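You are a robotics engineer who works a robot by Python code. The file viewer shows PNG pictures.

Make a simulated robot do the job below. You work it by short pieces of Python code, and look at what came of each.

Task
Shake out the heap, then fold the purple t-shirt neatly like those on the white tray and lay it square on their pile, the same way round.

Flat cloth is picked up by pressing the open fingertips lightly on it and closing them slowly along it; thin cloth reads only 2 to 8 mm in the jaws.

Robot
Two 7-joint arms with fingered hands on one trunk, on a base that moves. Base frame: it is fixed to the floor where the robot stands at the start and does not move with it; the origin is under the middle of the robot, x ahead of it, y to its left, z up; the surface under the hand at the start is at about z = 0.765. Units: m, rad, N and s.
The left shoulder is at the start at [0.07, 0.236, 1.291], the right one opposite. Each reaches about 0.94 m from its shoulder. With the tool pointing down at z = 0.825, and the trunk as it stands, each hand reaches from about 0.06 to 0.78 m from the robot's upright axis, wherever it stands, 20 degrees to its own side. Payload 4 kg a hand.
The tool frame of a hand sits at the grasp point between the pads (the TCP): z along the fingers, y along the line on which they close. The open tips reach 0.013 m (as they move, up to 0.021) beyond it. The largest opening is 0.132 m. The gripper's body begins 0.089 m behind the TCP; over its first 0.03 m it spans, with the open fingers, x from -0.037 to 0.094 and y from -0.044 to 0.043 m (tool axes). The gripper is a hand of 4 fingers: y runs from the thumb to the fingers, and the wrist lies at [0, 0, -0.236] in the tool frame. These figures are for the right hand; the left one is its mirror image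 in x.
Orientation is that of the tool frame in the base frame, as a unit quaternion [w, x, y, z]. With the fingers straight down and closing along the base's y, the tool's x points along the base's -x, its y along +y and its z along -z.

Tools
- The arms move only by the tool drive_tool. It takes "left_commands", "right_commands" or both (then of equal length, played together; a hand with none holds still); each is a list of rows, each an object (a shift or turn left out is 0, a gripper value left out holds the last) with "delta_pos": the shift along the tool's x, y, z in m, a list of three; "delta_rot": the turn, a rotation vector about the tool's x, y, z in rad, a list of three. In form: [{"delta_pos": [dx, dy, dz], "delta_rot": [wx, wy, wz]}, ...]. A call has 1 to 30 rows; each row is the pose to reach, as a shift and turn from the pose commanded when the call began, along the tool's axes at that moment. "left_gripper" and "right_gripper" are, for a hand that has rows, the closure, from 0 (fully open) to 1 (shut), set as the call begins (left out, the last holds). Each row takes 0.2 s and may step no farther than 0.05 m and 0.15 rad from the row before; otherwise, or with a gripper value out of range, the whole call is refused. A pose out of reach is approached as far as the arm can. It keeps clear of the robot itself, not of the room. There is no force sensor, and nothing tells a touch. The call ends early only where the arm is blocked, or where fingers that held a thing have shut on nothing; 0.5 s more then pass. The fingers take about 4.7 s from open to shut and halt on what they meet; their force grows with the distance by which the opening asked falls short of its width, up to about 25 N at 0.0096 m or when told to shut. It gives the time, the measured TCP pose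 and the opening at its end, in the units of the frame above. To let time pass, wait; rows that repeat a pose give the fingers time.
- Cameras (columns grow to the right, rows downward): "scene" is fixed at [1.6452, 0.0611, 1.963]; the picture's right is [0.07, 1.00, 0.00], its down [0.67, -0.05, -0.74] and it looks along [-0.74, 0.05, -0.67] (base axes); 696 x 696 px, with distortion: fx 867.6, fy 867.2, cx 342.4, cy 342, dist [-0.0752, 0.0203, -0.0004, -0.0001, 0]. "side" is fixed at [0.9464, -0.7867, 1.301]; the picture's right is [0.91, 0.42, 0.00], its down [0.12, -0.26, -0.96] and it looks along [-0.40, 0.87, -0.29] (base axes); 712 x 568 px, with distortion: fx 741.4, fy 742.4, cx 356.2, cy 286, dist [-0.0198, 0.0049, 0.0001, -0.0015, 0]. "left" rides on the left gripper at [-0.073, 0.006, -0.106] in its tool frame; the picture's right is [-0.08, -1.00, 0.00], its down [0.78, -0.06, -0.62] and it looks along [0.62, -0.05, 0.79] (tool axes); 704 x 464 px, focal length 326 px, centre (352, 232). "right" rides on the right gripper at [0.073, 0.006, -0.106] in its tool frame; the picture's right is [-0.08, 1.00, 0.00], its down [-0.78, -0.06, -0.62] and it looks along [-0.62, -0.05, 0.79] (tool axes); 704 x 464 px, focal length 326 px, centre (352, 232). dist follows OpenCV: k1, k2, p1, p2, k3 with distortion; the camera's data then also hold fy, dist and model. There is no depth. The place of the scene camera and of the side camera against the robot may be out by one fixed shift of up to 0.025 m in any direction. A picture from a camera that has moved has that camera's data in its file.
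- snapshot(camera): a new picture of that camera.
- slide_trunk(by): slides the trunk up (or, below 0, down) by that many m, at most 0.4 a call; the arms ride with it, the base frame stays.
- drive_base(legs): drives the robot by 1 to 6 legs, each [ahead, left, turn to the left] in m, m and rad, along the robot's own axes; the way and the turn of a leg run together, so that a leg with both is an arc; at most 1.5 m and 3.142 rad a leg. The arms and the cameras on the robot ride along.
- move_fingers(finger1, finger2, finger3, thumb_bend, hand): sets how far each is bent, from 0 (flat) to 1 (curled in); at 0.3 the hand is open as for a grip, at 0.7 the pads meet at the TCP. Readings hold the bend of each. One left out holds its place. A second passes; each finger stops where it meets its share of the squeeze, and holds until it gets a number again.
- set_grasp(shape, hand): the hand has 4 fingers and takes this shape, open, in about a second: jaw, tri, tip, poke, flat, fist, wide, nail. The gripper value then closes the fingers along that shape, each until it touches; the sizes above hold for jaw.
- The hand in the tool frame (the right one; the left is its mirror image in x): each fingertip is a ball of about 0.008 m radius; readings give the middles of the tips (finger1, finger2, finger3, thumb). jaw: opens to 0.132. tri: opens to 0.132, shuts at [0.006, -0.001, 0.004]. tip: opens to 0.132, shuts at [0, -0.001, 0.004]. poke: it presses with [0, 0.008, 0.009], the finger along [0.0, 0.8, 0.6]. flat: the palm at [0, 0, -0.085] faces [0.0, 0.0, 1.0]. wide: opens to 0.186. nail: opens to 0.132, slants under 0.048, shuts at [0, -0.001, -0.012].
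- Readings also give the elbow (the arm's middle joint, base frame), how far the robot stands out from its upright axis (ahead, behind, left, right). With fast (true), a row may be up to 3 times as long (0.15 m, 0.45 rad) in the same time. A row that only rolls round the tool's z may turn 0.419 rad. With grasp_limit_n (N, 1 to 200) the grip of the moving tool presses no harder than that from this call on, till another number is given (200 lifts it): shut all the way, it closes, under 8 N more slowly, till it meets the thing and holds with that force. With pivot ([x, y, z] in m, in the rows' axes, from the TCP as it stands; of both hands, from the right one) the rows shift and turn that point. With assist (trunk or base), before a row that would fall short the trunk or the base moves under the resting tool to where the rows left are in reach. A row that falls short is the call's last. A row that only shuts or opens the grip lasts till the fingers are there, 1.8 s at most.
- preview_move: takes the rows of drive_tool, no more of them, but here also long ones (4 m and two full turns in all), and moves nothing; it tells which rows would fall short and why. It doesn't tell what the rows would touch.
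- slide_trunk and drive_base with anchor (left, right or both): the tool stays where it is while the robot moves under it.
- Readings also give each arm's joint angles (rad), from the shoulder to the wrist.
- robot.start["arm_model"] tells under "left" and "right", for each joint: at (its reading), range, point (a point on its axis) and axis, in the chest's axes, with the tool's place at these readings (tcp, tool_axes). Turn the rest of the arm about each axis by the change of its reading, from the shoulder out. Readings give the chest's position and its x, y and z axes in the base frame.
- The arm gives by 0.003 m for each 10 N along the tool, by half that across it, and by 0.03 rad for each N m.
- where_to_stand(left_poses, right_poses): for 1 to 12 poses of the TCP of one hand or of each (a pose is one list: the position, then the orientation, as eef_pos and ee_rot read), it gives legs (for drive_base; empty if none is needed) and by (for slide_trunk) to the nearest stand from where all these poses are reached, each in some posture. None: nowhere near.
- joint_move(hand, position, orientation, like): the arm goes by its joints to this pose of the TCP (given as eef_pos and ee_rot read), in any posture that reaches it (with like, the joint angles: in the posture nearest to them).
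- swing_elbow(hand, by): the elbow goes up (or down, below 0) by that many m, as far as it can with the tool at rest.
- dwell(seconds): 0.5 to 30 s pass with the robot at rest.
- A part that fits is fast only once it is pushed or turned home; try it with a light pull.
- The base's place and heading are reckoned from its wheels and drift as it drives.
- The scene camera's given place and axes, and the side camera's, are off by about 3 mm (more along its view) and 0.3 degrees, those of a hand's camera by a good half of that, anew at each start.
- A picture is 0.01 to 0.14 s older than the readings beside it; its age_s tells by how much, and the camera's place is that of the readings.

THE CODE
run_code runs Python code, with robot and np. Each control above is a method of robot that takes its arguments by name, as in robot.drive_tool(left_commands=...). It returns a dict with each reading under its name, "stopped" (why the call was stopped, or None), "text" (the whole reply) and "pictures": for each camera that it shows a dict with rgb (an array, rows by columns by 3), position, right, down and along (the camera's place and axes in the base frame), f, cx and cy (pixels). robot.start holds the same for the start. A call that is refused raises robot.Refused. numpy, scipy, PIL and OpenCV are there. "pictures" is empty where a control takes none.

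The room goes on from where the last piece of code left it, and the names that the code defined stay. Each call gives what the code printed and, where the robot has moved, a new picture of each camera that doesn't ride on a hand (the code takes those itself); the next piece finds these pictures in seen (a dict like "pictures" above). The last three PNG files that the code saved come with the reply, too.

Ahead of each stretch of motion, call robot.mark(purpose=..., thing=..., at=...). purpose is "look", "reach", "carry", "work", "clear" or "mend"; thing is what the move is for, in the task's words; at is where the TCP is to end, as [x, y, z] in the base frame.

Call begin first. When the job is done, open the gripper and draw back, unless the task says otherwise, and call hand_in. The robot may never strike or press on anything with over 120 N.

Request:
begin()

```text
The code runs in /workdir/runs/start0.
t: 0.0
left_eef_pos: [0.5033, 0.3881, 1.0562]
left_ee_rot: [0.0, -0.001, 1.0, -0.003]
left_opening: 0.1319
left_shape: jaw
left_bend: [0.3, 0.3, 0.3, 0.3]
left_fingertips: [[-0.0232, 0.0739, 0.0052], [0.0002, 0.0742, 0.004], [0.0231, 0.0741, 0.0046], [0.0007, -0.0757, 0.0042]]
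left_joint angles: [-0.604, 2.368, 0.363, 1.864, -0.986, 0.489, -2.306]
left_elbow: [0.24, 0.4698, 1.4849]
right_eef_pos: [0.4735, -0.0996, 1.0952]
right_ee_rot: [0.0, -0.002, 1.0, -0.001]
right_opening: 0.1319
right_shape: jaw
right_bend: [0.3, 0.3, 0.3, 0.3]
right_fingertips: [[0.0231, 0.0742, 0.0054], [0.0002, 0.0751, 0.0045], [-0.0231, 0.0737, 0.0043], [-0.0005, -0.0758, 0.0039]]
right_joint angles: [2.068, 0.469, -1.819, 1.943, -1.395, 0.401, 1.45]
right_elbow: [0.358, -0.365, 1.4379]
trunk travel left (down, up): [-0.77, 0.17]
robot x, y, heading: [0.0037, 0.0011, 0.0]
stands out: [0.61, 0.29, 0.55, 0.44]
chest position: [0.0045, 0.0014, 1.2904]
chest axes: [[1.0, 0.0, -0.0035], [0.0, 1.0, -0.0009], [0.0035, 0.0009, 1.0]]
at 0 s; pictures: scene, side
```

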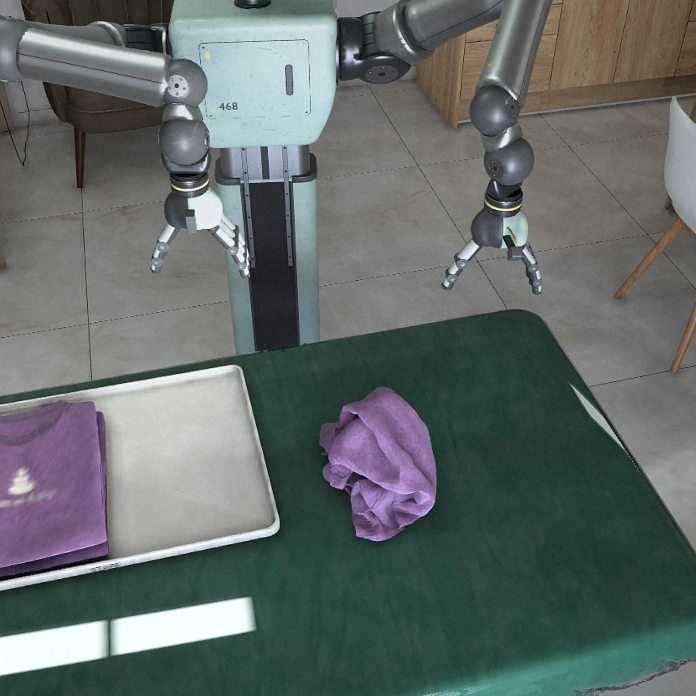

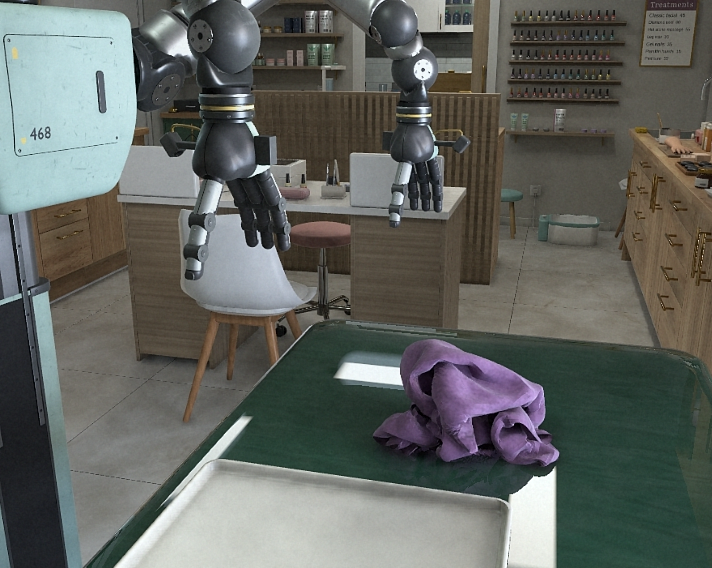

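```python
import numpy as np, cv2
from PIL import Image
print(robot.start.keys())
for k,v in robot.start.items():
    if k not in ('pictures','text'): print(k, v)
P={}
for c in ['scene','side','left','right']:
    r=robot.snapshot(camera=c)
    p=r['pictures'][c]; P[c]=p
    print(c,{k:(v if k!='rgb' else v.shape) for k,v in p.items()})
Image.fromarray(P['left']['rgb']).save('l.png');Image.fromarray(P['right']['rgb']).save('r.png')
Image.fromarray(P['scene']['rgb']).resize((1392,1392),Image.LANCZOS).save('s.png')
```

```text
dict_keys(['stopped', 'text', 't', 'left_eef_pos', 'left_ee_rot', 'left_opening', 'left_shape', 'left_bend', 'left_fingertips', 'left_joint angles', 'left_elbow', 'right_eef_pos', 'right_ee_rot', 'right_opening', 'right_shape', 'right_bend', 'right_fingertips', 'right_joint angles', 'right_elbow', 'trunk travel left (down, up)', 'robot x, y, heading', 'stands out', 'chest position', 'chest axes', 'pictures', 'arm_model'])
stopped None
t 0.0
left_eef_pos [0.5033, 0.3881, 1.0562]
left_ee_rot [0.0, -0.001, 1.0, -0.003]
left_opening 0.1319
left_shape jaw
left_bend [0.3, 0.3, 0.3, 0.3]
left_fingertips [[-0.0232, 0.0739, 0.0052], [0.0002, 0.0742, 0.004], [0.0231, 0.0741, 0.0046], [0.0007, -0.0757, 0.0042]]
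left_joint angles [-0.604, 2.368, 0.363, 1.864, -0.986, 0.489, -2.306]
left_elbow [0.24, 0.4698, 1.4849]
right_eef_pos [0.4735, -0.0996, 1.0952]
right_ee_rot [0.0, -0.002, 1.0, -0.001]
right_opening 0.1319
right_shape jaw
right_bend [0.3, 0.3, 0.3, 0.3]
right_fingertips [[0.0231, 0.0742, 0.0054], [0.0002, 0.0751, 0.0045], [-0.0231, 0.0737, 0.0043], [-0.0005, -0.0758, 0.0039]]
right_joint angles [2.068, 0.469, -1.819, 1.943, -1.395, 0.401, 1.45]
right_elbow [0.358, -0.365, 1.4379]
trunk travel left (down, up) [-0.77, 0.17]
robot x, y, heading [0.0037, 0.0011, 0.0]
stands out [0.61, 0.29, 0.55, 0.44]
chest position [0.0045, 0.0014, 1.2904]
chest axes [[1.0, 0.0, -0.0035], [0.0, 1.0, -0.0009], [0.0035, 0.0009, 1.0]]
arm_model {'left': {'at': [-0.60406, 2.36789, 0.36303, 1.86471, -0.98541, 0.48922, -2.30488], 'range': [[-1.15192, 2.96706], [-0.40143, 2.56563], [-2.56563, 2.56563], [0.03491, 2.51327], [-1.46608, 1.46608], [-2.00713, 2.00713], [-3.00197, 3.00197]], 'point': [[0.0655, 0.1611, 0.0007], [0.0655, 0.2343, 0.0007], [0.1076, 0.3071, 0.0623], [0.2345, 0.4689, 0.1958], [0.4666, 0.3629, 0.0758], [0.4943, 0.3874, 0.0066], [0.4947, 0.3871, -0.0484]], 'axis': [[0.0, -1.0, -0.0009], [0.825, 0.0005, -0.5652], [-0.4042, -0.6983, -0.5907], [-0.0762, 0.6693, -0.739], [-0.6509, -0.5949, -0.4716], [-0.6717, 0.7408, -0.0074], [-0.0064, 0.0041, 1.0]], 'slides': [False, False, False, False, False, False, False], 'tcp': [0.4958, 0.3864, -0.2298], 'tool_axes': [[-1.0, -0.0025, -0.0064], [-0.0024, 1.0, -0.0042], [0.0064, -0.0041, -1.0]]}, 'right': {'at': [2.06804, 0.4688, -1.81863, 1.94308, -1.39522, 0.40073, 1.44967], 'range': [[-1.15192, 2.96706], [-0.40143, 2.56563], [-2.56563, 2.56563], [0.03491, 2.51327], [-1.46608, 1.46608], [-2.00713, 2.00713], [-3.00197, 3.00197]], 'point': [[0.0655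, -0.1634, 0.0004], [0.0655, -0.2367, 0.0003], [0.1471, -0.2838, 0.0449], [0.3531, -0.3666, 0.1488], [0.433, -0.0982, 0.1166], [0.4639, -0.1017, 0.0446], [0.4643, -0.1017, -0.0104]], 'axis': [[0.0, -1.0, -0.0009], [0.4801, 0.0008, -0.8772], [0.7826, -0.4522, 0.4279], [-0.3682, 0.218, 0.9038], [0.9116, -0.1066, 0.3971], [0.1158, 0.9933, 0.0009], [0.0077, 0.0, -1.0]], 'slides': [False, False, False, False, False, False, False], 'tcp': [0.4657, -0.1017, -0.1918], 'tool_axes': [[-1.0, -0.005, -0.0077], [-0.005, 1.0, 0.0], [0.0077, 0.0, -1.0]]}}
scene {'position': array([1.6452, 0.0611, 1.963 ]), 'right': array([0.07  , 0.9975, 0.    ]), 'down': array([ 0.6712, -0.0471, -0.7397]), 'along': array([-0.7379,  0.0518, -0.6729]), 'f': 867.6, 'cx': 342.4, 'cy': 342.0, 'fy': 867.2, 'dist': array([-0.0752,  0.0203, -0.0004, -0.0001,  0.    ]), 'model': 'radial', 'age_s': 0.038, 'rgb': (696, 696, 3)}
side {'position': array([ 0.9464, -0.7867,  1.301 ]), 'right': array([0.9064, 0.4225, 0.    ]), 'down': array([ 0.1234, -0.2647, -0.9564]), 'along': array([-0.4041,  0.8669, -0.292 ]), 'f': 741.4, 'cx': 356.2, 'cy': 286.0, 'fy': 742.4, 'dist': array([-0.0198,  0.0049,  0.0001, -0.0015,  0.    ]), 'model': 'radial', 'age_s': 0.04, 'rgb': (568, 712, 3)}
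left {'position': array([0.5759, 0.3953, 1.1629]), 'right': array([ 0.0811, -0.9967,  0.0052]), 'down': array([-0.7842, -0.0606,  0.6174]), 'along': array([-0.6151, -0.0542, -0.7867]), 'f': 325.6, 'cx': 352.0, 'cy': 232.0, 'age_s': 0.039, 'rgb': (464, 704, 3)}
right {'position': array([ 0.4   , -0.0953,  1.2012]), 'right': array([ 7.130e-02,  9.975e-01, -9.000e-04]), 'down': array([ 0.7847, -0.0556,  0.6173]), 'along': array([ 0.6157, -0.0447, -0.7867]), 'f': 325.6, 'cx': 352.0, 'cy': 232.0, 'age_s': 0.024, 'rgb': (464, 704, 3)}
at 0 s; pictures: l.png, r.png, s.png
```

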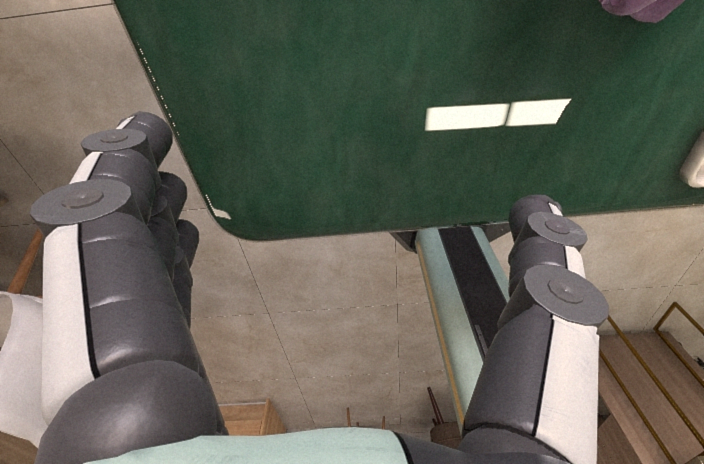

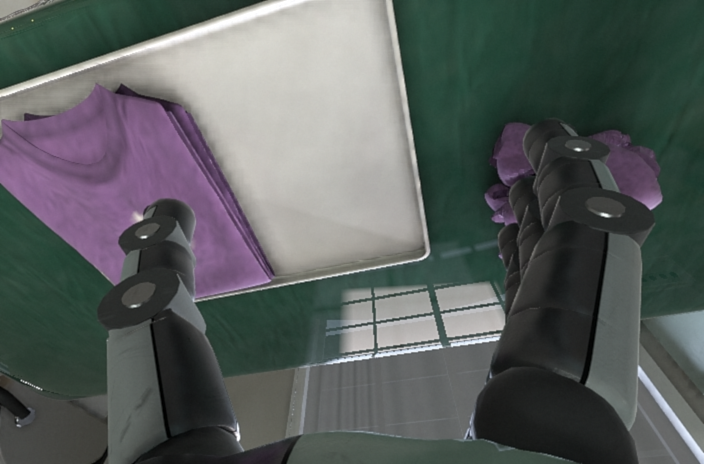

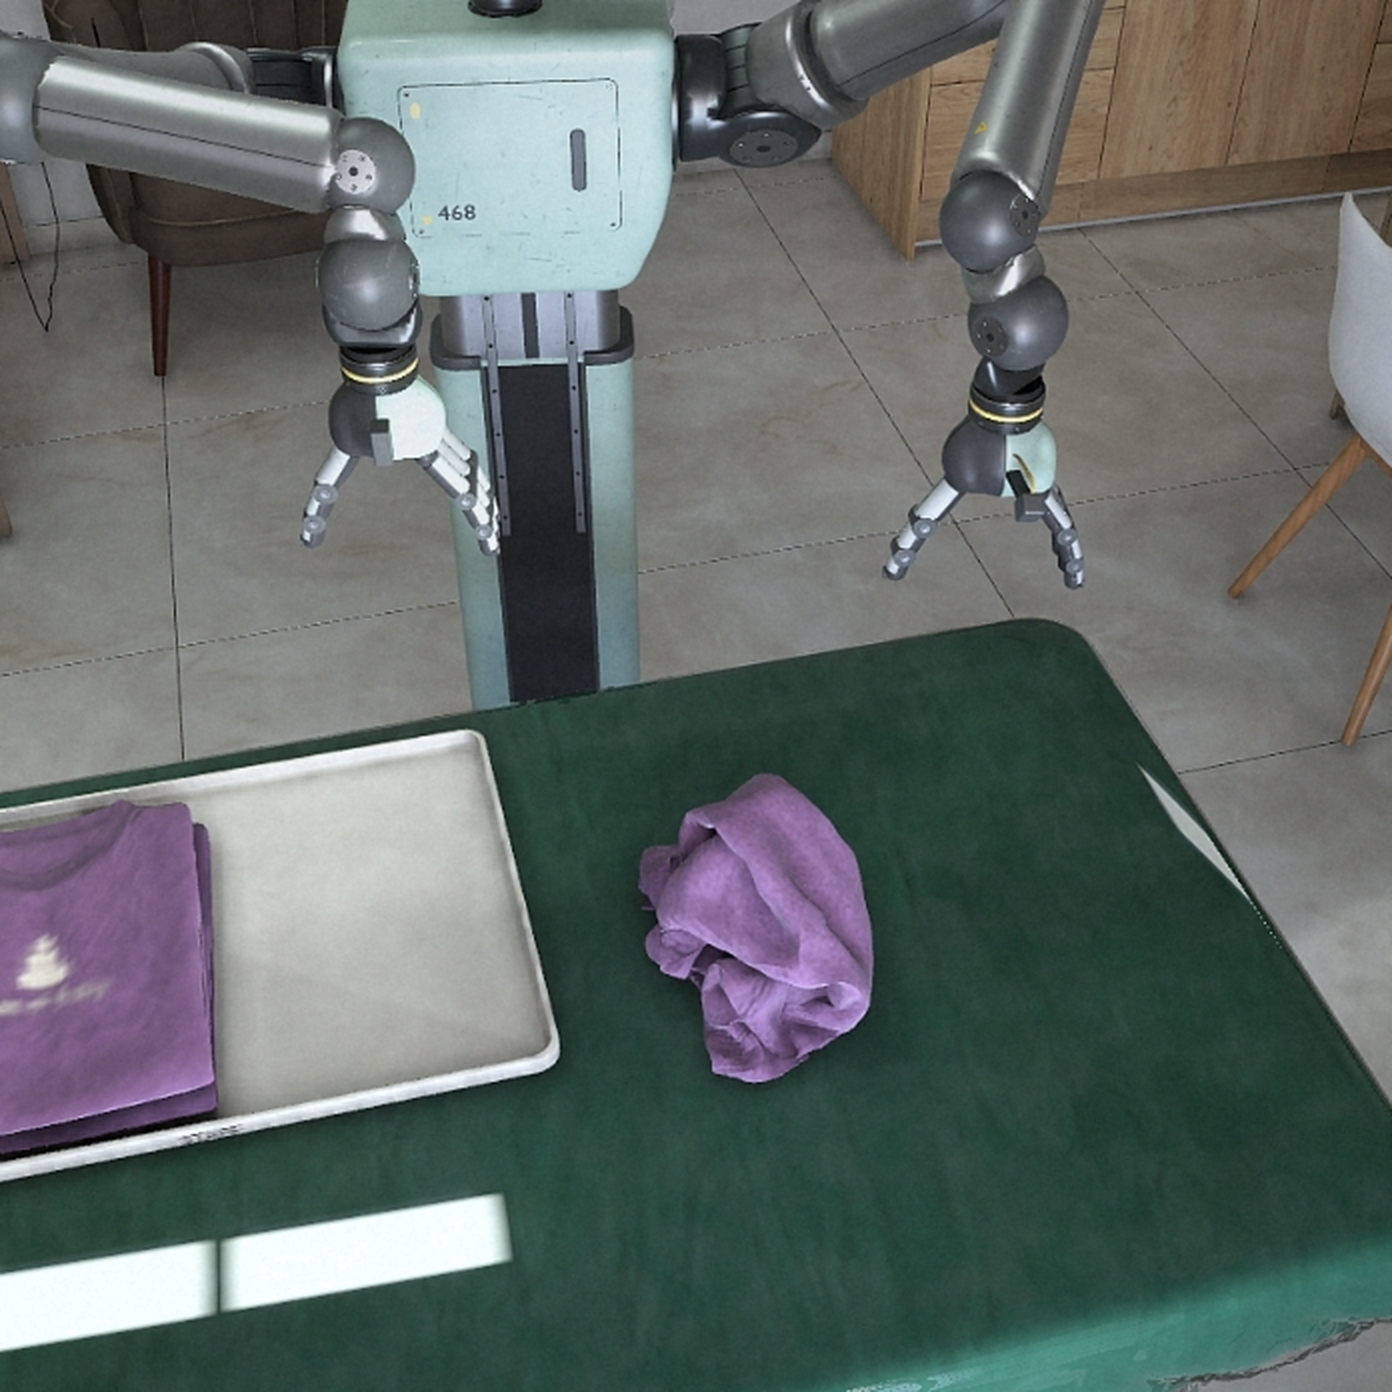

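```python
from scipy.spatial.transform import Rotation as Rot, Slerp
TZ=0.765
def cam(p):
    R=np.array([p['right'],p['down'],p['along']],float)
    K=np.array([[p['f'],0,p['cx']],[0,p.get('fy',p['f']),p['cy']],[0,0,1]],float)
    d=np.array(p.get('dist',np.zeros(5)),float)
    return R,np.array(p['position'],float),K,d
def proj(p,X):
    R,c,K,d=cam(p); X=np.asarray(X,float); Y=(X-c)@R.T
    z=Y[...,2]; x=Y[...,0]/z; y=Y[...,1]/z; r2=x*x+y*y
    rad=1+d[0]*r2+d[1]*r2**2+d[4]*r2**3
    xd=x*rad+2*d[2]*x*y+d[3]*(r2+2*x*x); yd=y*rad+d[2]*(r2+2*y*y)+2*d[3]*x*y
    uv=np.stack([K[0,0]*xd+K[0,2],K[1,1]*yd+K[1,2]],-1)
    uv[z<=0.01]=-1e4
    return uv
def ray(p,u,v):
    R,c,K,d=cam(p)
    n=cv2.undistortPoints(np.array([[[u,v]]],float),K,d)[0,0]
    w=R.T@np.array([n[0],n[1],1]); return c,w/np.linalg.norm(w)
def onz(p,u,v,z=TZ):
    c,w=ray(p,u,v); return c+w*(z-c[2])/w[2]
def tri(*obs):
    A=np.zeros((3,3));b=np.zeros(3);rs=[]
    for p,u,v in obs:
        c,w=ray(p,u,v);M=np.eye(3)-np.outer(w,w);A+=M;b+=M@c;rs.append((c,M))
    X=np.linalg.solve(A,b)
    return X,[round(float(np.linalg.norm(M@(X-c))),4) for c,M in rs]
def top(p,x0=0.2,x1=1.2,y0=-0.8,y1=0.8,z=TZ,s=900,grid=0.1,fn=None):
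    # as the scene camera sees it: right=+y, down=+x
    ys=np.arange(y0,y1,1/s);xs=np.arange(x0,x1,1/s)
    Y,X=np.meshgrid(ys,xs);uv=proj(p,np.stack([X,Y,np.full_like(X,z)],-1)).astype(np.float32)
    im=cv2.remap(np.ascontiguousarray(p['rgb']),uv[...,0],uv[...,1],cv2.INTER_CUBIC)
    if grid:
        ov=im.copy()
        for gx in np.arange(np.ceil(x0/grid-1e-6)*grid,x1,grid):
            r=int(round((gx-x0)*s));cv2.line(ov,(0,r),(im.shape[1],r),(255,255,0),1)
        for gy in np.arange(np.ceil(y0/grid-1e-6)*grid,y1,grid):
            r=int(round((gy-y0)*s));cv2.line(ov,(r,0),(r,im.shape[0]),(255,255,0),1)
        im=cv2.addWeighted(im,0.75,ov,0.25,0)
        for gx in np.arange(np.ceil(x0/grid-1e-6)*grid,x1,grid):
            r=int(round((gx-x0)*s));cv2.putText(im,'%.2f'%gx,(2,r-2),0,0.45,(255,255,0),1)
        for gy in np.arange(np.ceil(y0/grid-1e-6)*grid,y1,grid):
            r=int(round((gy-y0)*s));cv2.putText(im,'%.2f'%gy,(r+2,12),0,0.45,(255,255,0),1)
    if fn: Image.fromarray(im).save(fn)
    return im
def crop(p,u0,v0,u1,v1,k=4,fn='c.png',ticks=20):
    im=cv2.resize(np.ascontiguousarray(p['rgb'][v0:v1,u0:u1]),None,fx=k,fy=k,interpolation=cv2.INTER_CUBIC)
    if ticks:
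        for u in range((u0//ticks+1)*ticks,u1,ticks):
            x=int((u-u0+.5)*k);cv2.line(im,(x,0),(x,8),(255,255,0),1);cv2.putText(im,str(u),(x-12,20),0,0.4,(255,255,0),1)
        for v in range((v0//ticks+1)*ticks,v1,ticks):
            y=int((v-v0+.5)*k);cv2.line(im,(0,y),(8,y),(255,255,0),1);cv2.putText(im,str(v),(10,y+4),0,0.4,(255,255,0),1)
    if fn: Image.fromarray(im).save(fn)
    return im
P0=dict(P)
top(P['scene'],fn='t1.png');top(P['right'],fn='t2.png',y0=-0.9,y1=0.5);top(P['side'],fn='t3.png',y0=-0.4,y1=0.9);
```

```text
at 0 s; pictures: t1.png, t2.png, t3.png
```

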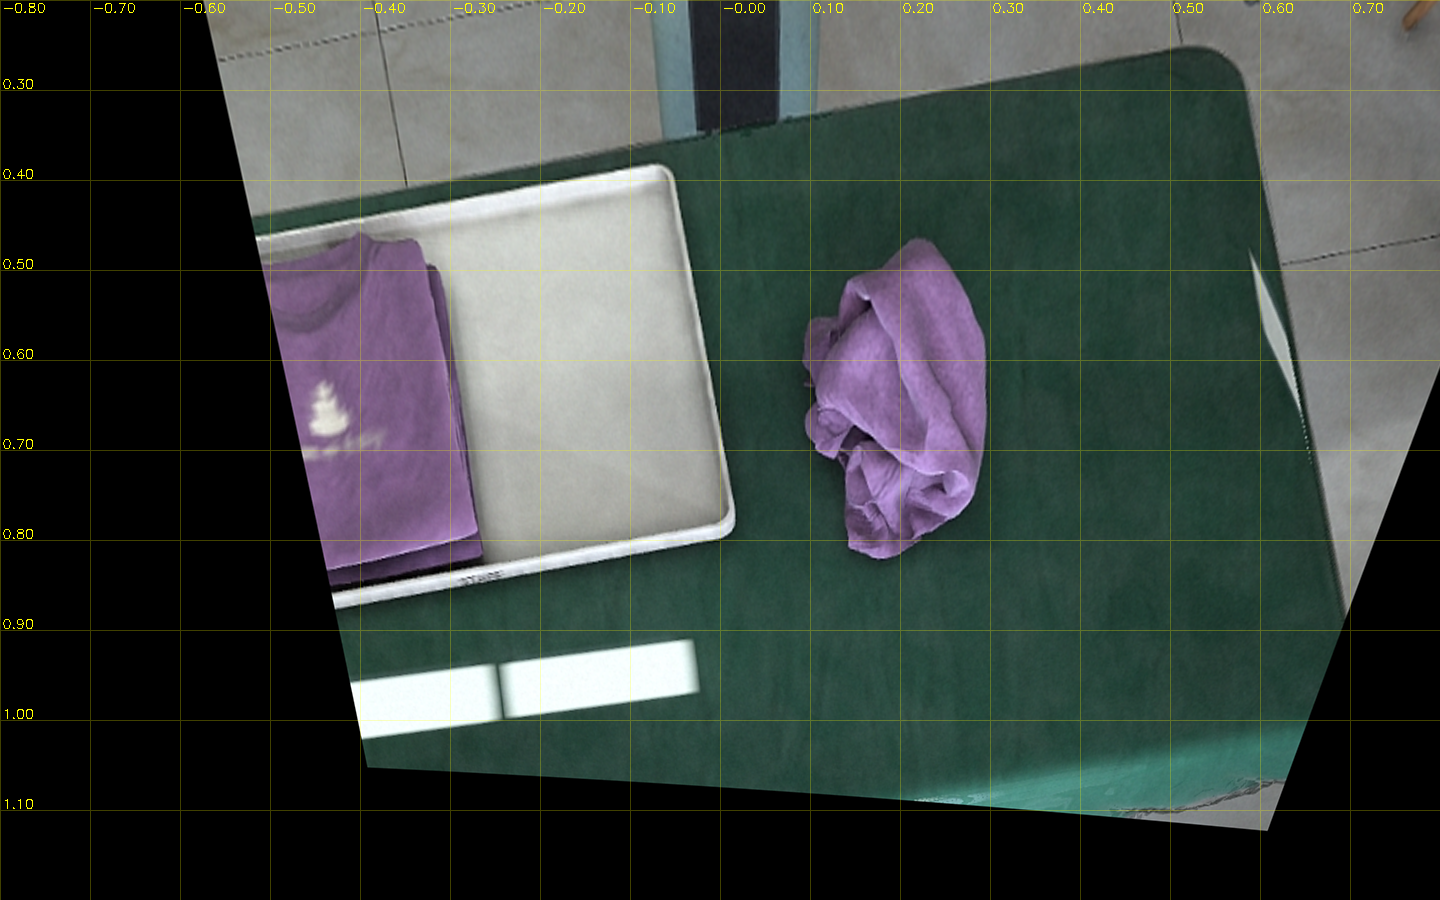

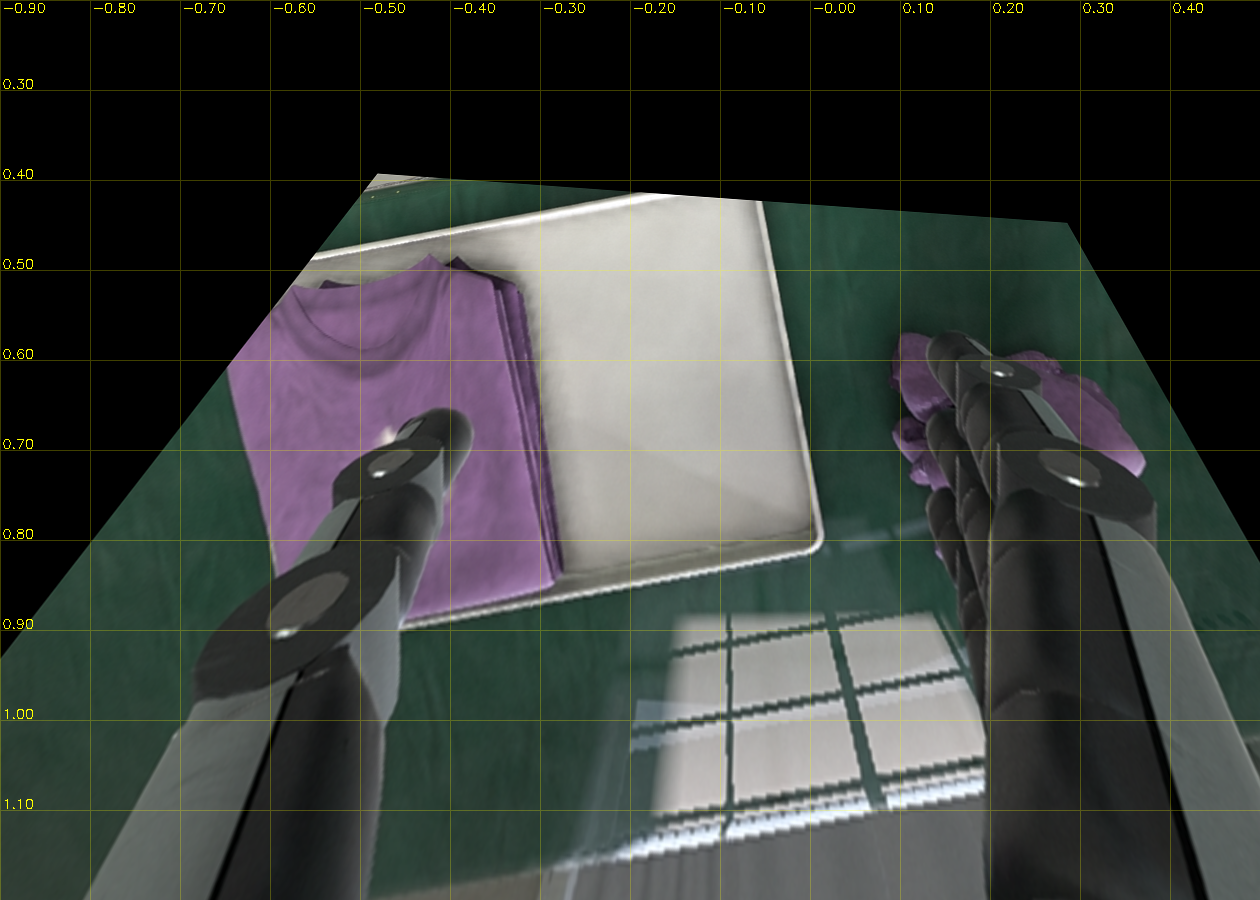

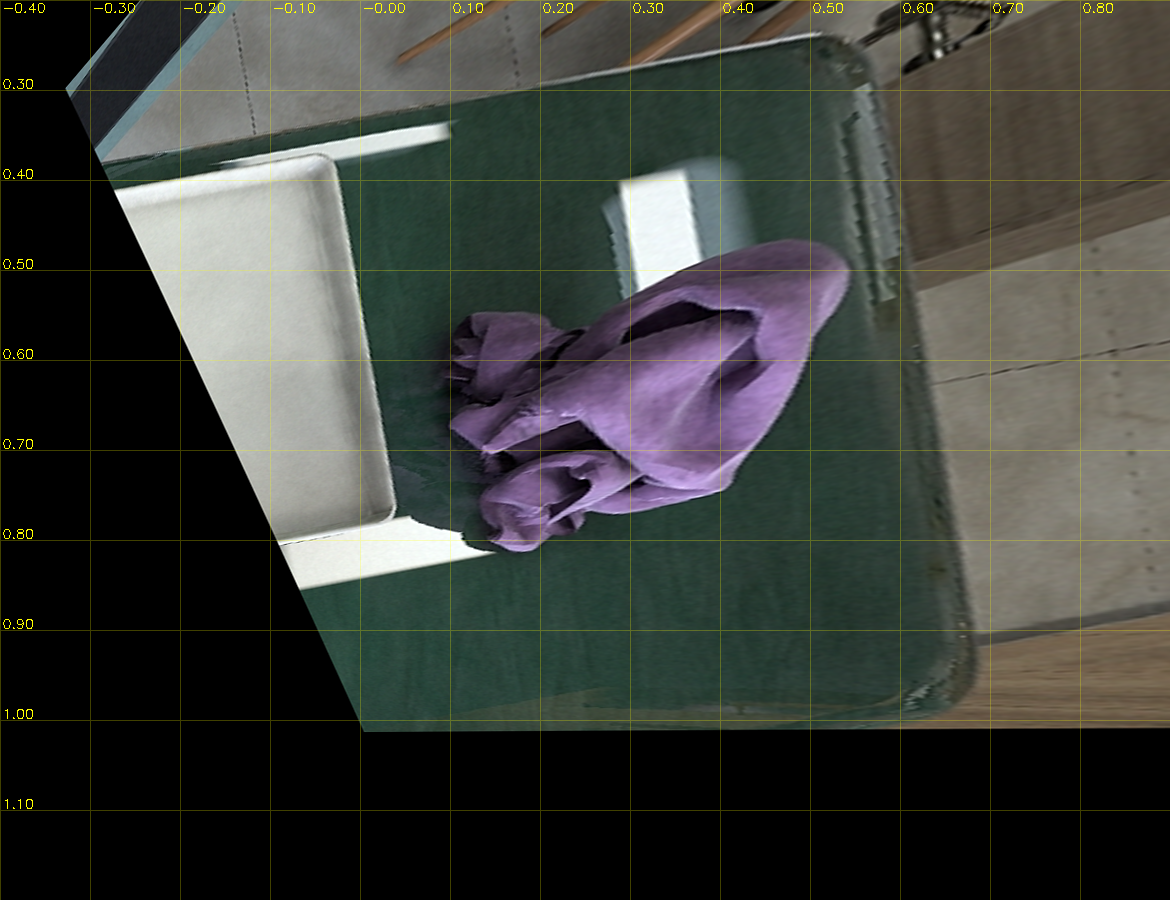

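```python
def snap(c,n=1):
    ps=[robot.snapshot(camera=c)['pictures'][c] for _ in range(n)]
    p=dict(ps[-1]); p['rgb']=np.mean([q['rgb'].astype(float) for q in ps],0).round().astype(np.uint8); return p
for c in ['scene','side','right','left']: P0[c]=snap(c,6)
a=crop(P0['scene'],0,380,140,600,k=5,fn=None); b=crop(P0['scene'],300,360,460,580,k=5,fn=None)
Image.fromarray(np.hstack([a,b])).save('a.png')
crop(P0['right'],0,60,300,320,k=4,fn='b.png');crop(P0['side'],355,325,575,480,k=6,fn='c.png');
```

```text
at 0 s; pictures: a.png, b.png, c.png
```

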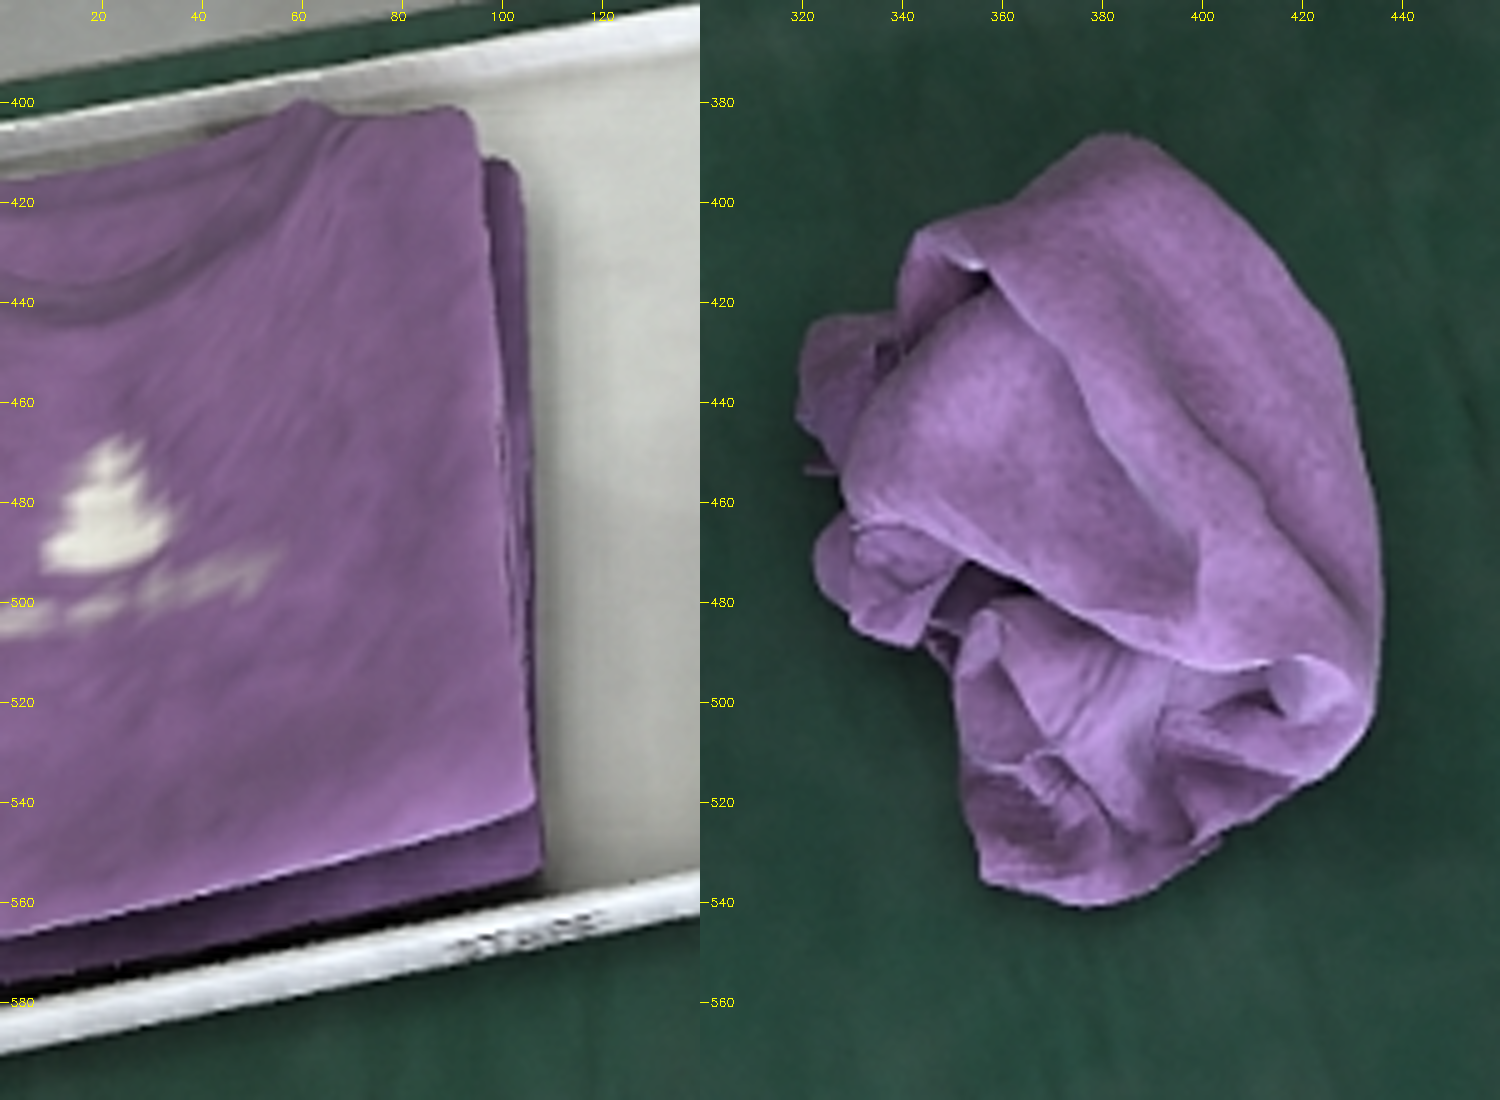

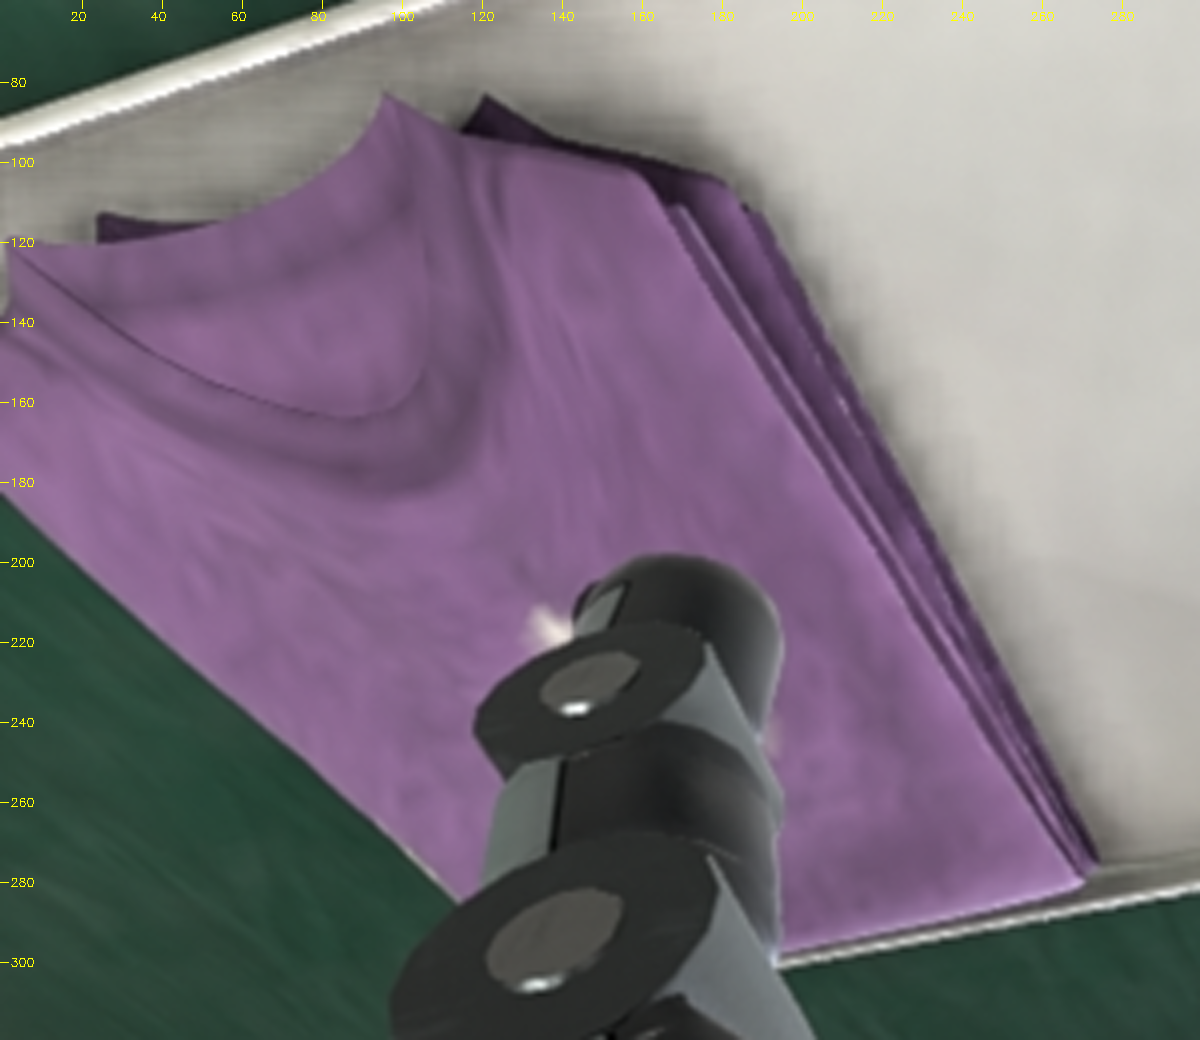

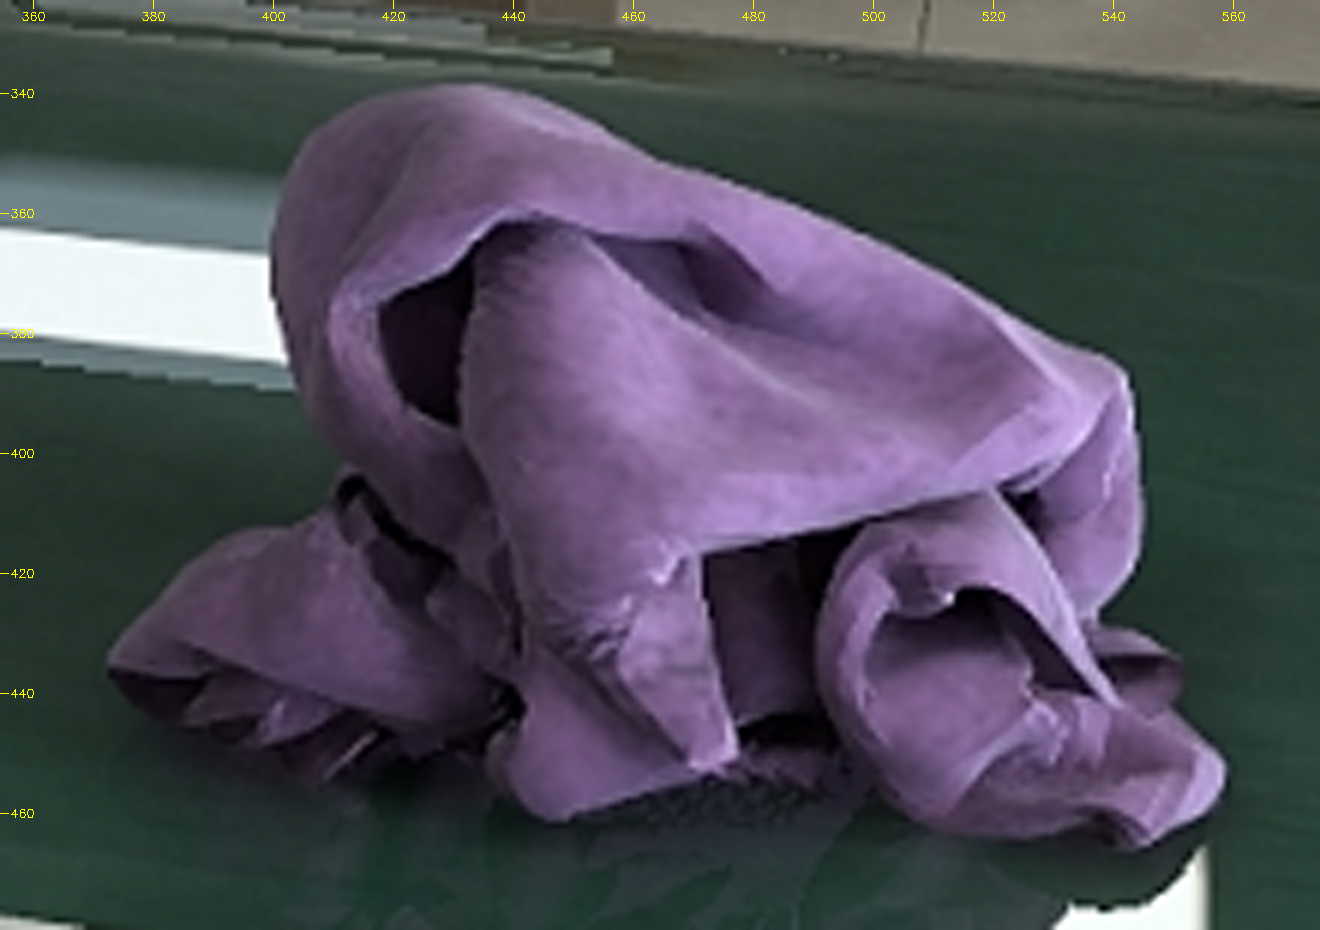

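```python
def Rq(q): return Rot.from_quat([q[1],q[2],q[3],q[0]])
def qR(R): q=R.as_quat(); return [float(q[3]),float(q[0]),float(q[1]),float(q[2])]
def tips(r,h): return np.array(r[h+'_eef_pos'])+Rq(r[h+'_ee_rot']).apply(np.array(r[h+'_fingertips']))
def marks(p,pts,u0,v0,u1,v1,k=6):
    im=crop(p,u0,v0,u1,v1,k,fn=None)
    for u,v in proj(p,np.array(pts)):
        cv2.circle(im,(int((u-u0+.5)*k),int((v-v0+.5)*k)),3,(255,0,0),-1)
    return im
S=robot.start
tp=np.vstack([tips(S,'left'),tips(S,'right')])
print(proj(P0['scene'],tp).round(1));print(proj(P0['side'],tp).round(1))
Image.fromarray(np.vstack([marks(P0['scene'],tp,135,215,275,300,8),marks(P0['scene'],tp,425,230,565,315,8)])).save('a.png')
Image.fromarray(np.vstack([marks(P0['side'],tp,170,205,310,290,8),marks(P0['side'],tp,345,160,485,245,8)])).save('b.png')
for n,a,b in [('collar',(60,399.5),(96,83)),('far corner',(106,540),(271,280)),('shoulder',(93,402),(159,102)),('2nd far',(108,554),(274,275)),('2nd sh',(102,412),(181,105))]:
    print(n,tri((P0['scene'],*a),(P0['right'],*b)))
```

```text
[[532.7 285.8]
 [529.8 276.7]
 [526.6 268.9]
 [443.1 280. ]
 [241.9 252.1]
 [242.2 259.8]
 [241.2 268.2]
 [151.4 263.9]]
[[438.3 206.1]
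 [426.  204.3]
 [414.  203.7]
 [394.5 219.5]
 [253.1 237.2]
 [269.3 238.1]
 [285.2 240.1]
 [195.3 267.3]]
collar (array([ 0.4780118 , -0.39735151,  0.79007523]), [0.0059, 0.0059])
far corner (array([ 0.81224267, -0.26530761,  0.79850215]), [0.004, 0.004])
shoulder (array([ 0.50115965, -0.32843319,  0.80076375]), [0.0043, 0.0043])
2nd far (array([ 0.82309875, -0.26592338,  0.77535471]), [0.0048, 0.0048])
2nd sh (array([ 0.51109416, -0.31362372,  0.78269662]), [0.0041, 0.0041])
at 0 s; pictures: a.png, b.png
```

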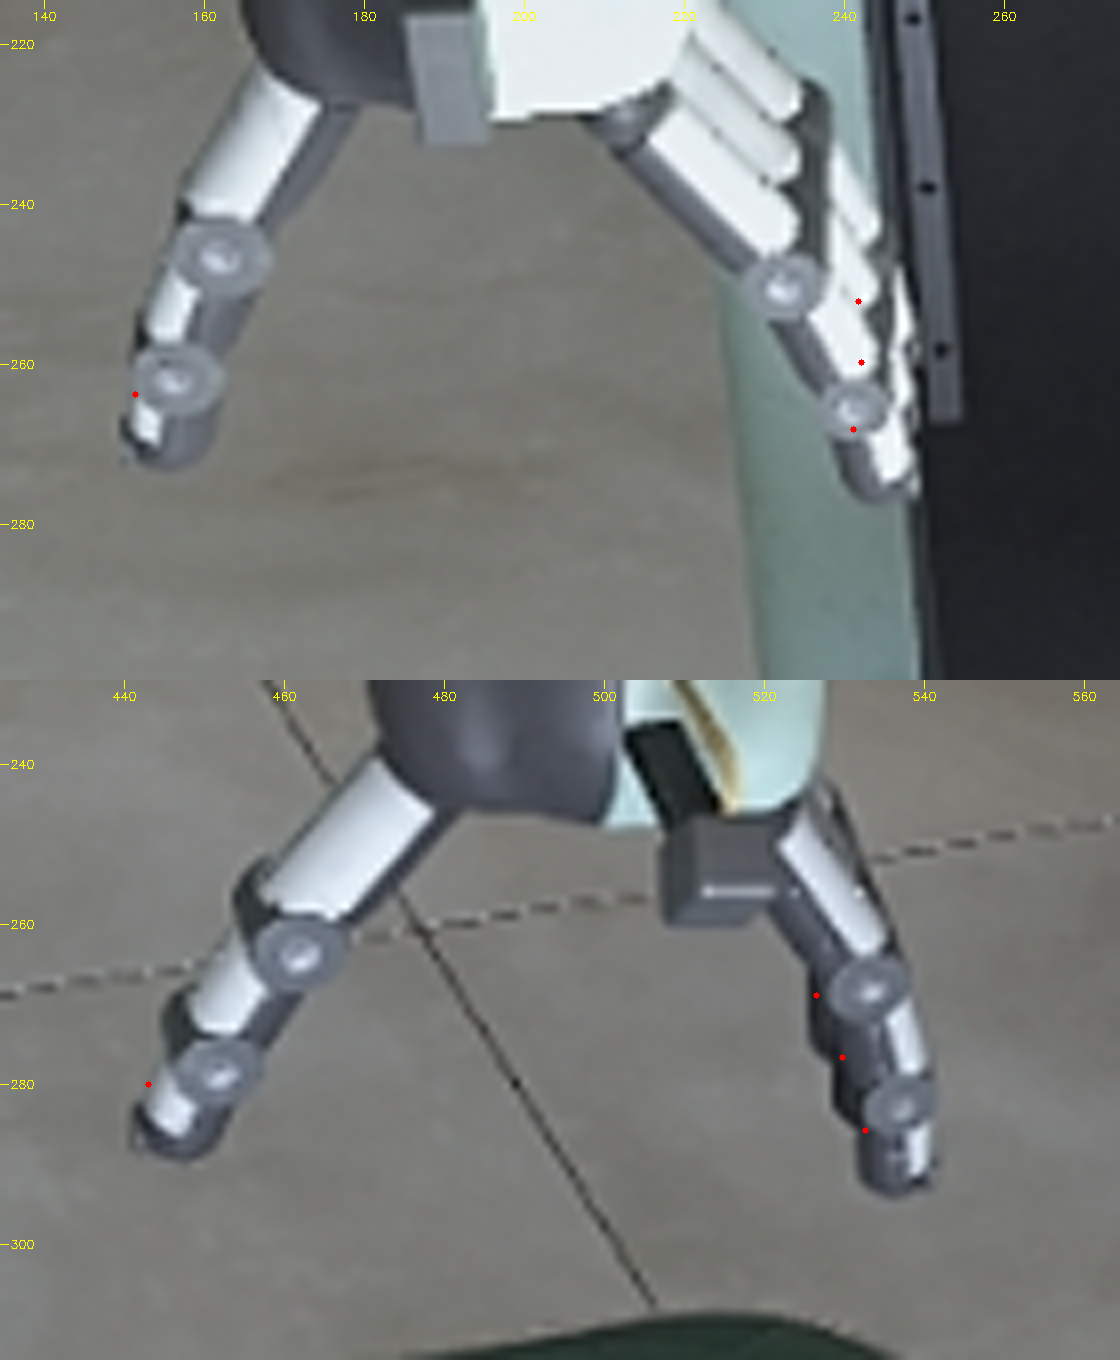

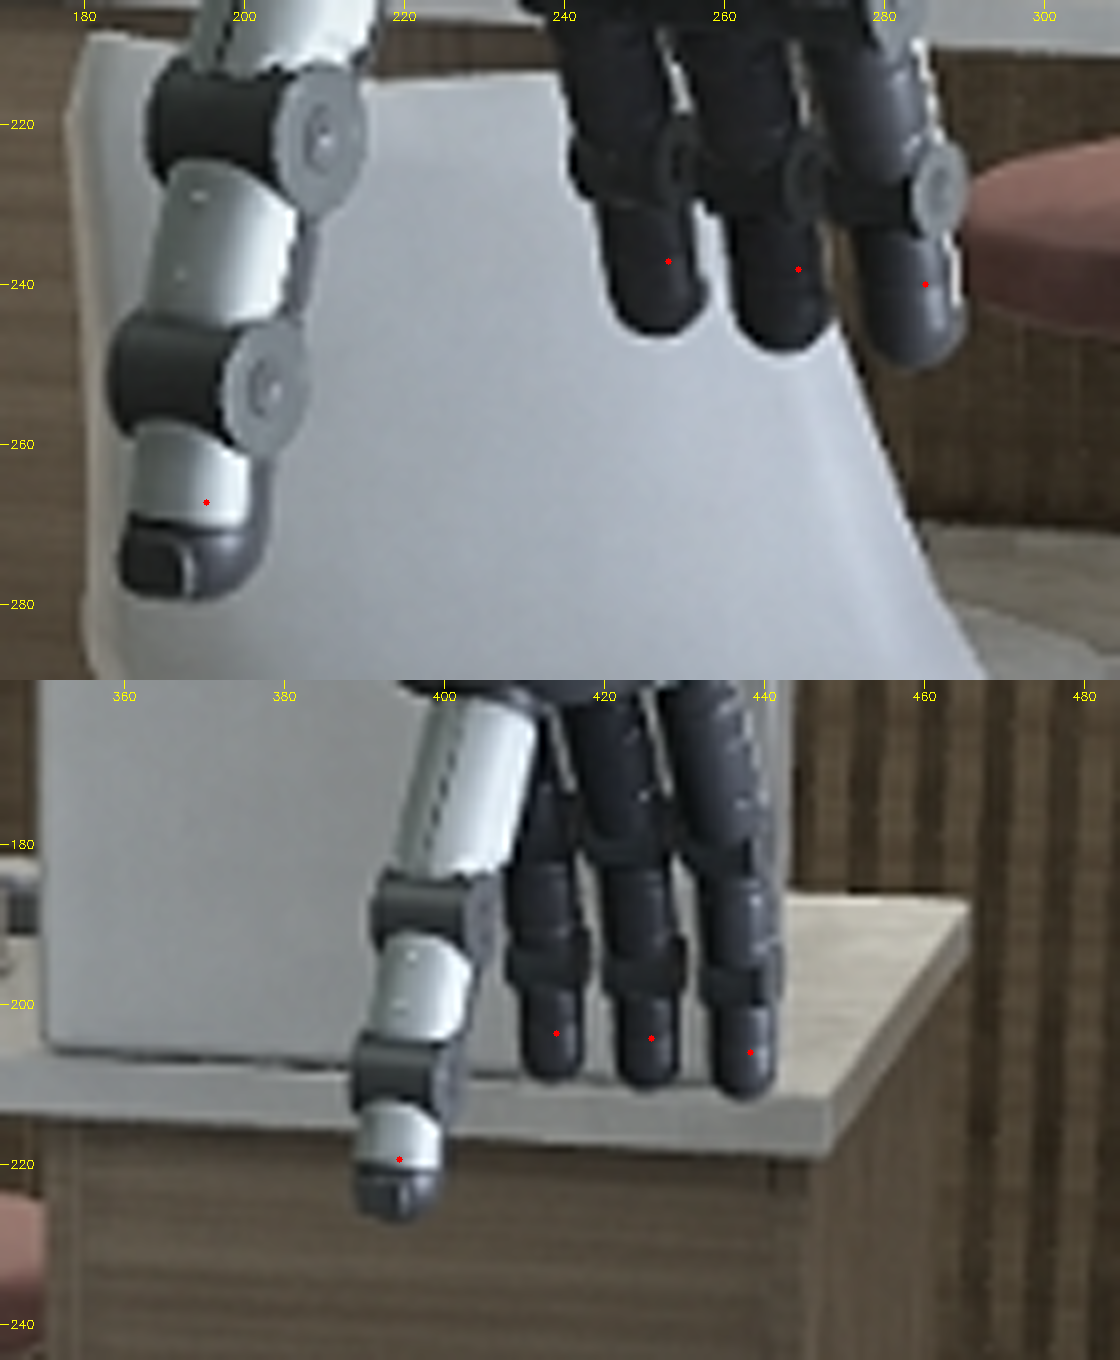

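```python
from scipy.optimize import least_squares
obs=[('scene',tp[7],(155.3,267.8)),('scene',tp[6],(244.2,272.8)),('scene',tp[3],(446.7,284.3)),('scene',tp[0],(536.3,289.3)),
('side',tp[7],(193.8,271.5)),('side',tp[4],(251.8,240.3)),('side',tp[5],(267,242.3)),('side',tp[6],(283.3,244.2)),('side',tp[3],(394,222)),('side',tp[0],(437.3,208)),('side',tp[1],(425.2,206.8)),('side',tp[2],(413.3,205.7))]
RAW={c:np.array(P['%s'%c]['position']).copy() for c in ['scene','side']}
def res(x):
    out=[]
    for c,X,uv in obs:
        p=dict(P0[c]);p['position']=RAW[c]+x[:3]+(x[3:6] if c=='scene' else x[6:9])
        out+=list(proj(p,X[None])[0]-uv)
    return np.r_[out,x[3:]/0.004*0.7]
s=least_squares(res,np.zeros(9));print(s.x.round(4),res(s.x).round(1))
SH={'scene':s.x[:3]+s.x[3:6],'side':s.x[:3]+s.x[6:9]};print(SH)
def snap(c,n=1):
    ps=[robot.snapshot(camera=c)['pictures'][c] for _ in range(n)]
    p=dict(ps[-1]); p['rgb']=np.mean([q['rgb'].astype(float) for q in ps],0).round().astype(np.uint8)
    if c in SH: p['position']=RAW[c]+SH[c]
    return p
for c in SH: P0[c]['position']=RAW[c]+SH[c]
for n,a,b in [('collar',(60,399.5),(96,83)),('far corner',(106,540),(271,280)),('shoulder',(93,402),(159,102)),('2nd far',(108,554),(274,275)),('2nd sh',(102,412),(181,105))]:
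    print(n,tri((P0['scene'],*a),(P0['right'],*b)))
print('tray corner',tri((P0['scene'],278,531),(P0['right'],427,258),(P0['side'],508,501)))
print('heap top',tri((P0['scene'],385,398),(P0['side'],437,343)), tri((P0['scene'],353,411),(P0['side'],436,362)),tri((P0['scene'],419,491),(P0['side'],541,386)))
a=top(P0['scene'],x0=.4,x1=.95,y0=-.7,y1=-.2,z=0.80,s=1400,grid=.05);b=top(P0['right'],x0=.4,x1=.95,y0=-.7,y1=-.2,z=0.80,s=1400,grid=.05)
Image.fromarray(np.hstack([a,b])).save('a.png')
a=top(P0['scene'],x0=.2,x1=1.15,y0=-.2,y1=.75,s=800);b=top(P0['side'],x0=.2,x1=1.15,y0=-.2,y1=.75,s=800);c=top(P0['left'],x0=.2,x1=1.15,y0=-.2,y1=.75,s=800)
Image.fromarray(np.hstack([a,b,c])).save('b.png')
```

```text
[-0.0019 -0.0014  0.0047 -0.0025 -0.0041  0.0007  0.0025  0.0041 -0.0007] [-0.3  0.1  0.5 -0.5 -0.2 -0.3 -0.2  0.5 -0.3  0.  -0.2  0.4  0.8 -0.6
  0.4 -0.5 -0.5  0.2  0.1  0.5 -0.1 -0.1 -0.2  0.4 -0.4 -0.7  0.1  0.4
  0.7 -0.1]
{'scene': array([-0.00441376, -0.00554794,  0.00544306]), 'side': array([0.00063711, 0.00266435, 0.00397959])}
collar (array([ 0.47647449, -0.39880034,  0.79500683]), [0.0016, 0.0016])
far corner (array([ 0.80839959, -0.26728632,  0.80312642]), [0.0003, 0.0003])
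shoulder (array([ 0.49948702, -0.32978443,  0.8063272 ]), [0.0002, 0.0002])
2nd far (array([ 0.81925284, -0.2679061 ,  0.780062  ]), [0.0011, 0.0011])
2nd sh (array([ 0.50936331, -0.31495849,  0.78855966]), [0.0001, 0.0001])
tray corner (array([0.78884978, 0.00787256, 0.78667969]), [0.0065, 0.0022, 0.0071])
heap top (array([0.62032007, 0.1999637 , 0.90281725]), [0.001, 0.001]) (array([0.63913797, 0.14382475, 0.8962373 ]), [0.0, 0.0]) (array([0.77217591, 0.24166243, 0.84270337]), [0.0017, 0.0017])
at 0 s; pictures: a.png
```

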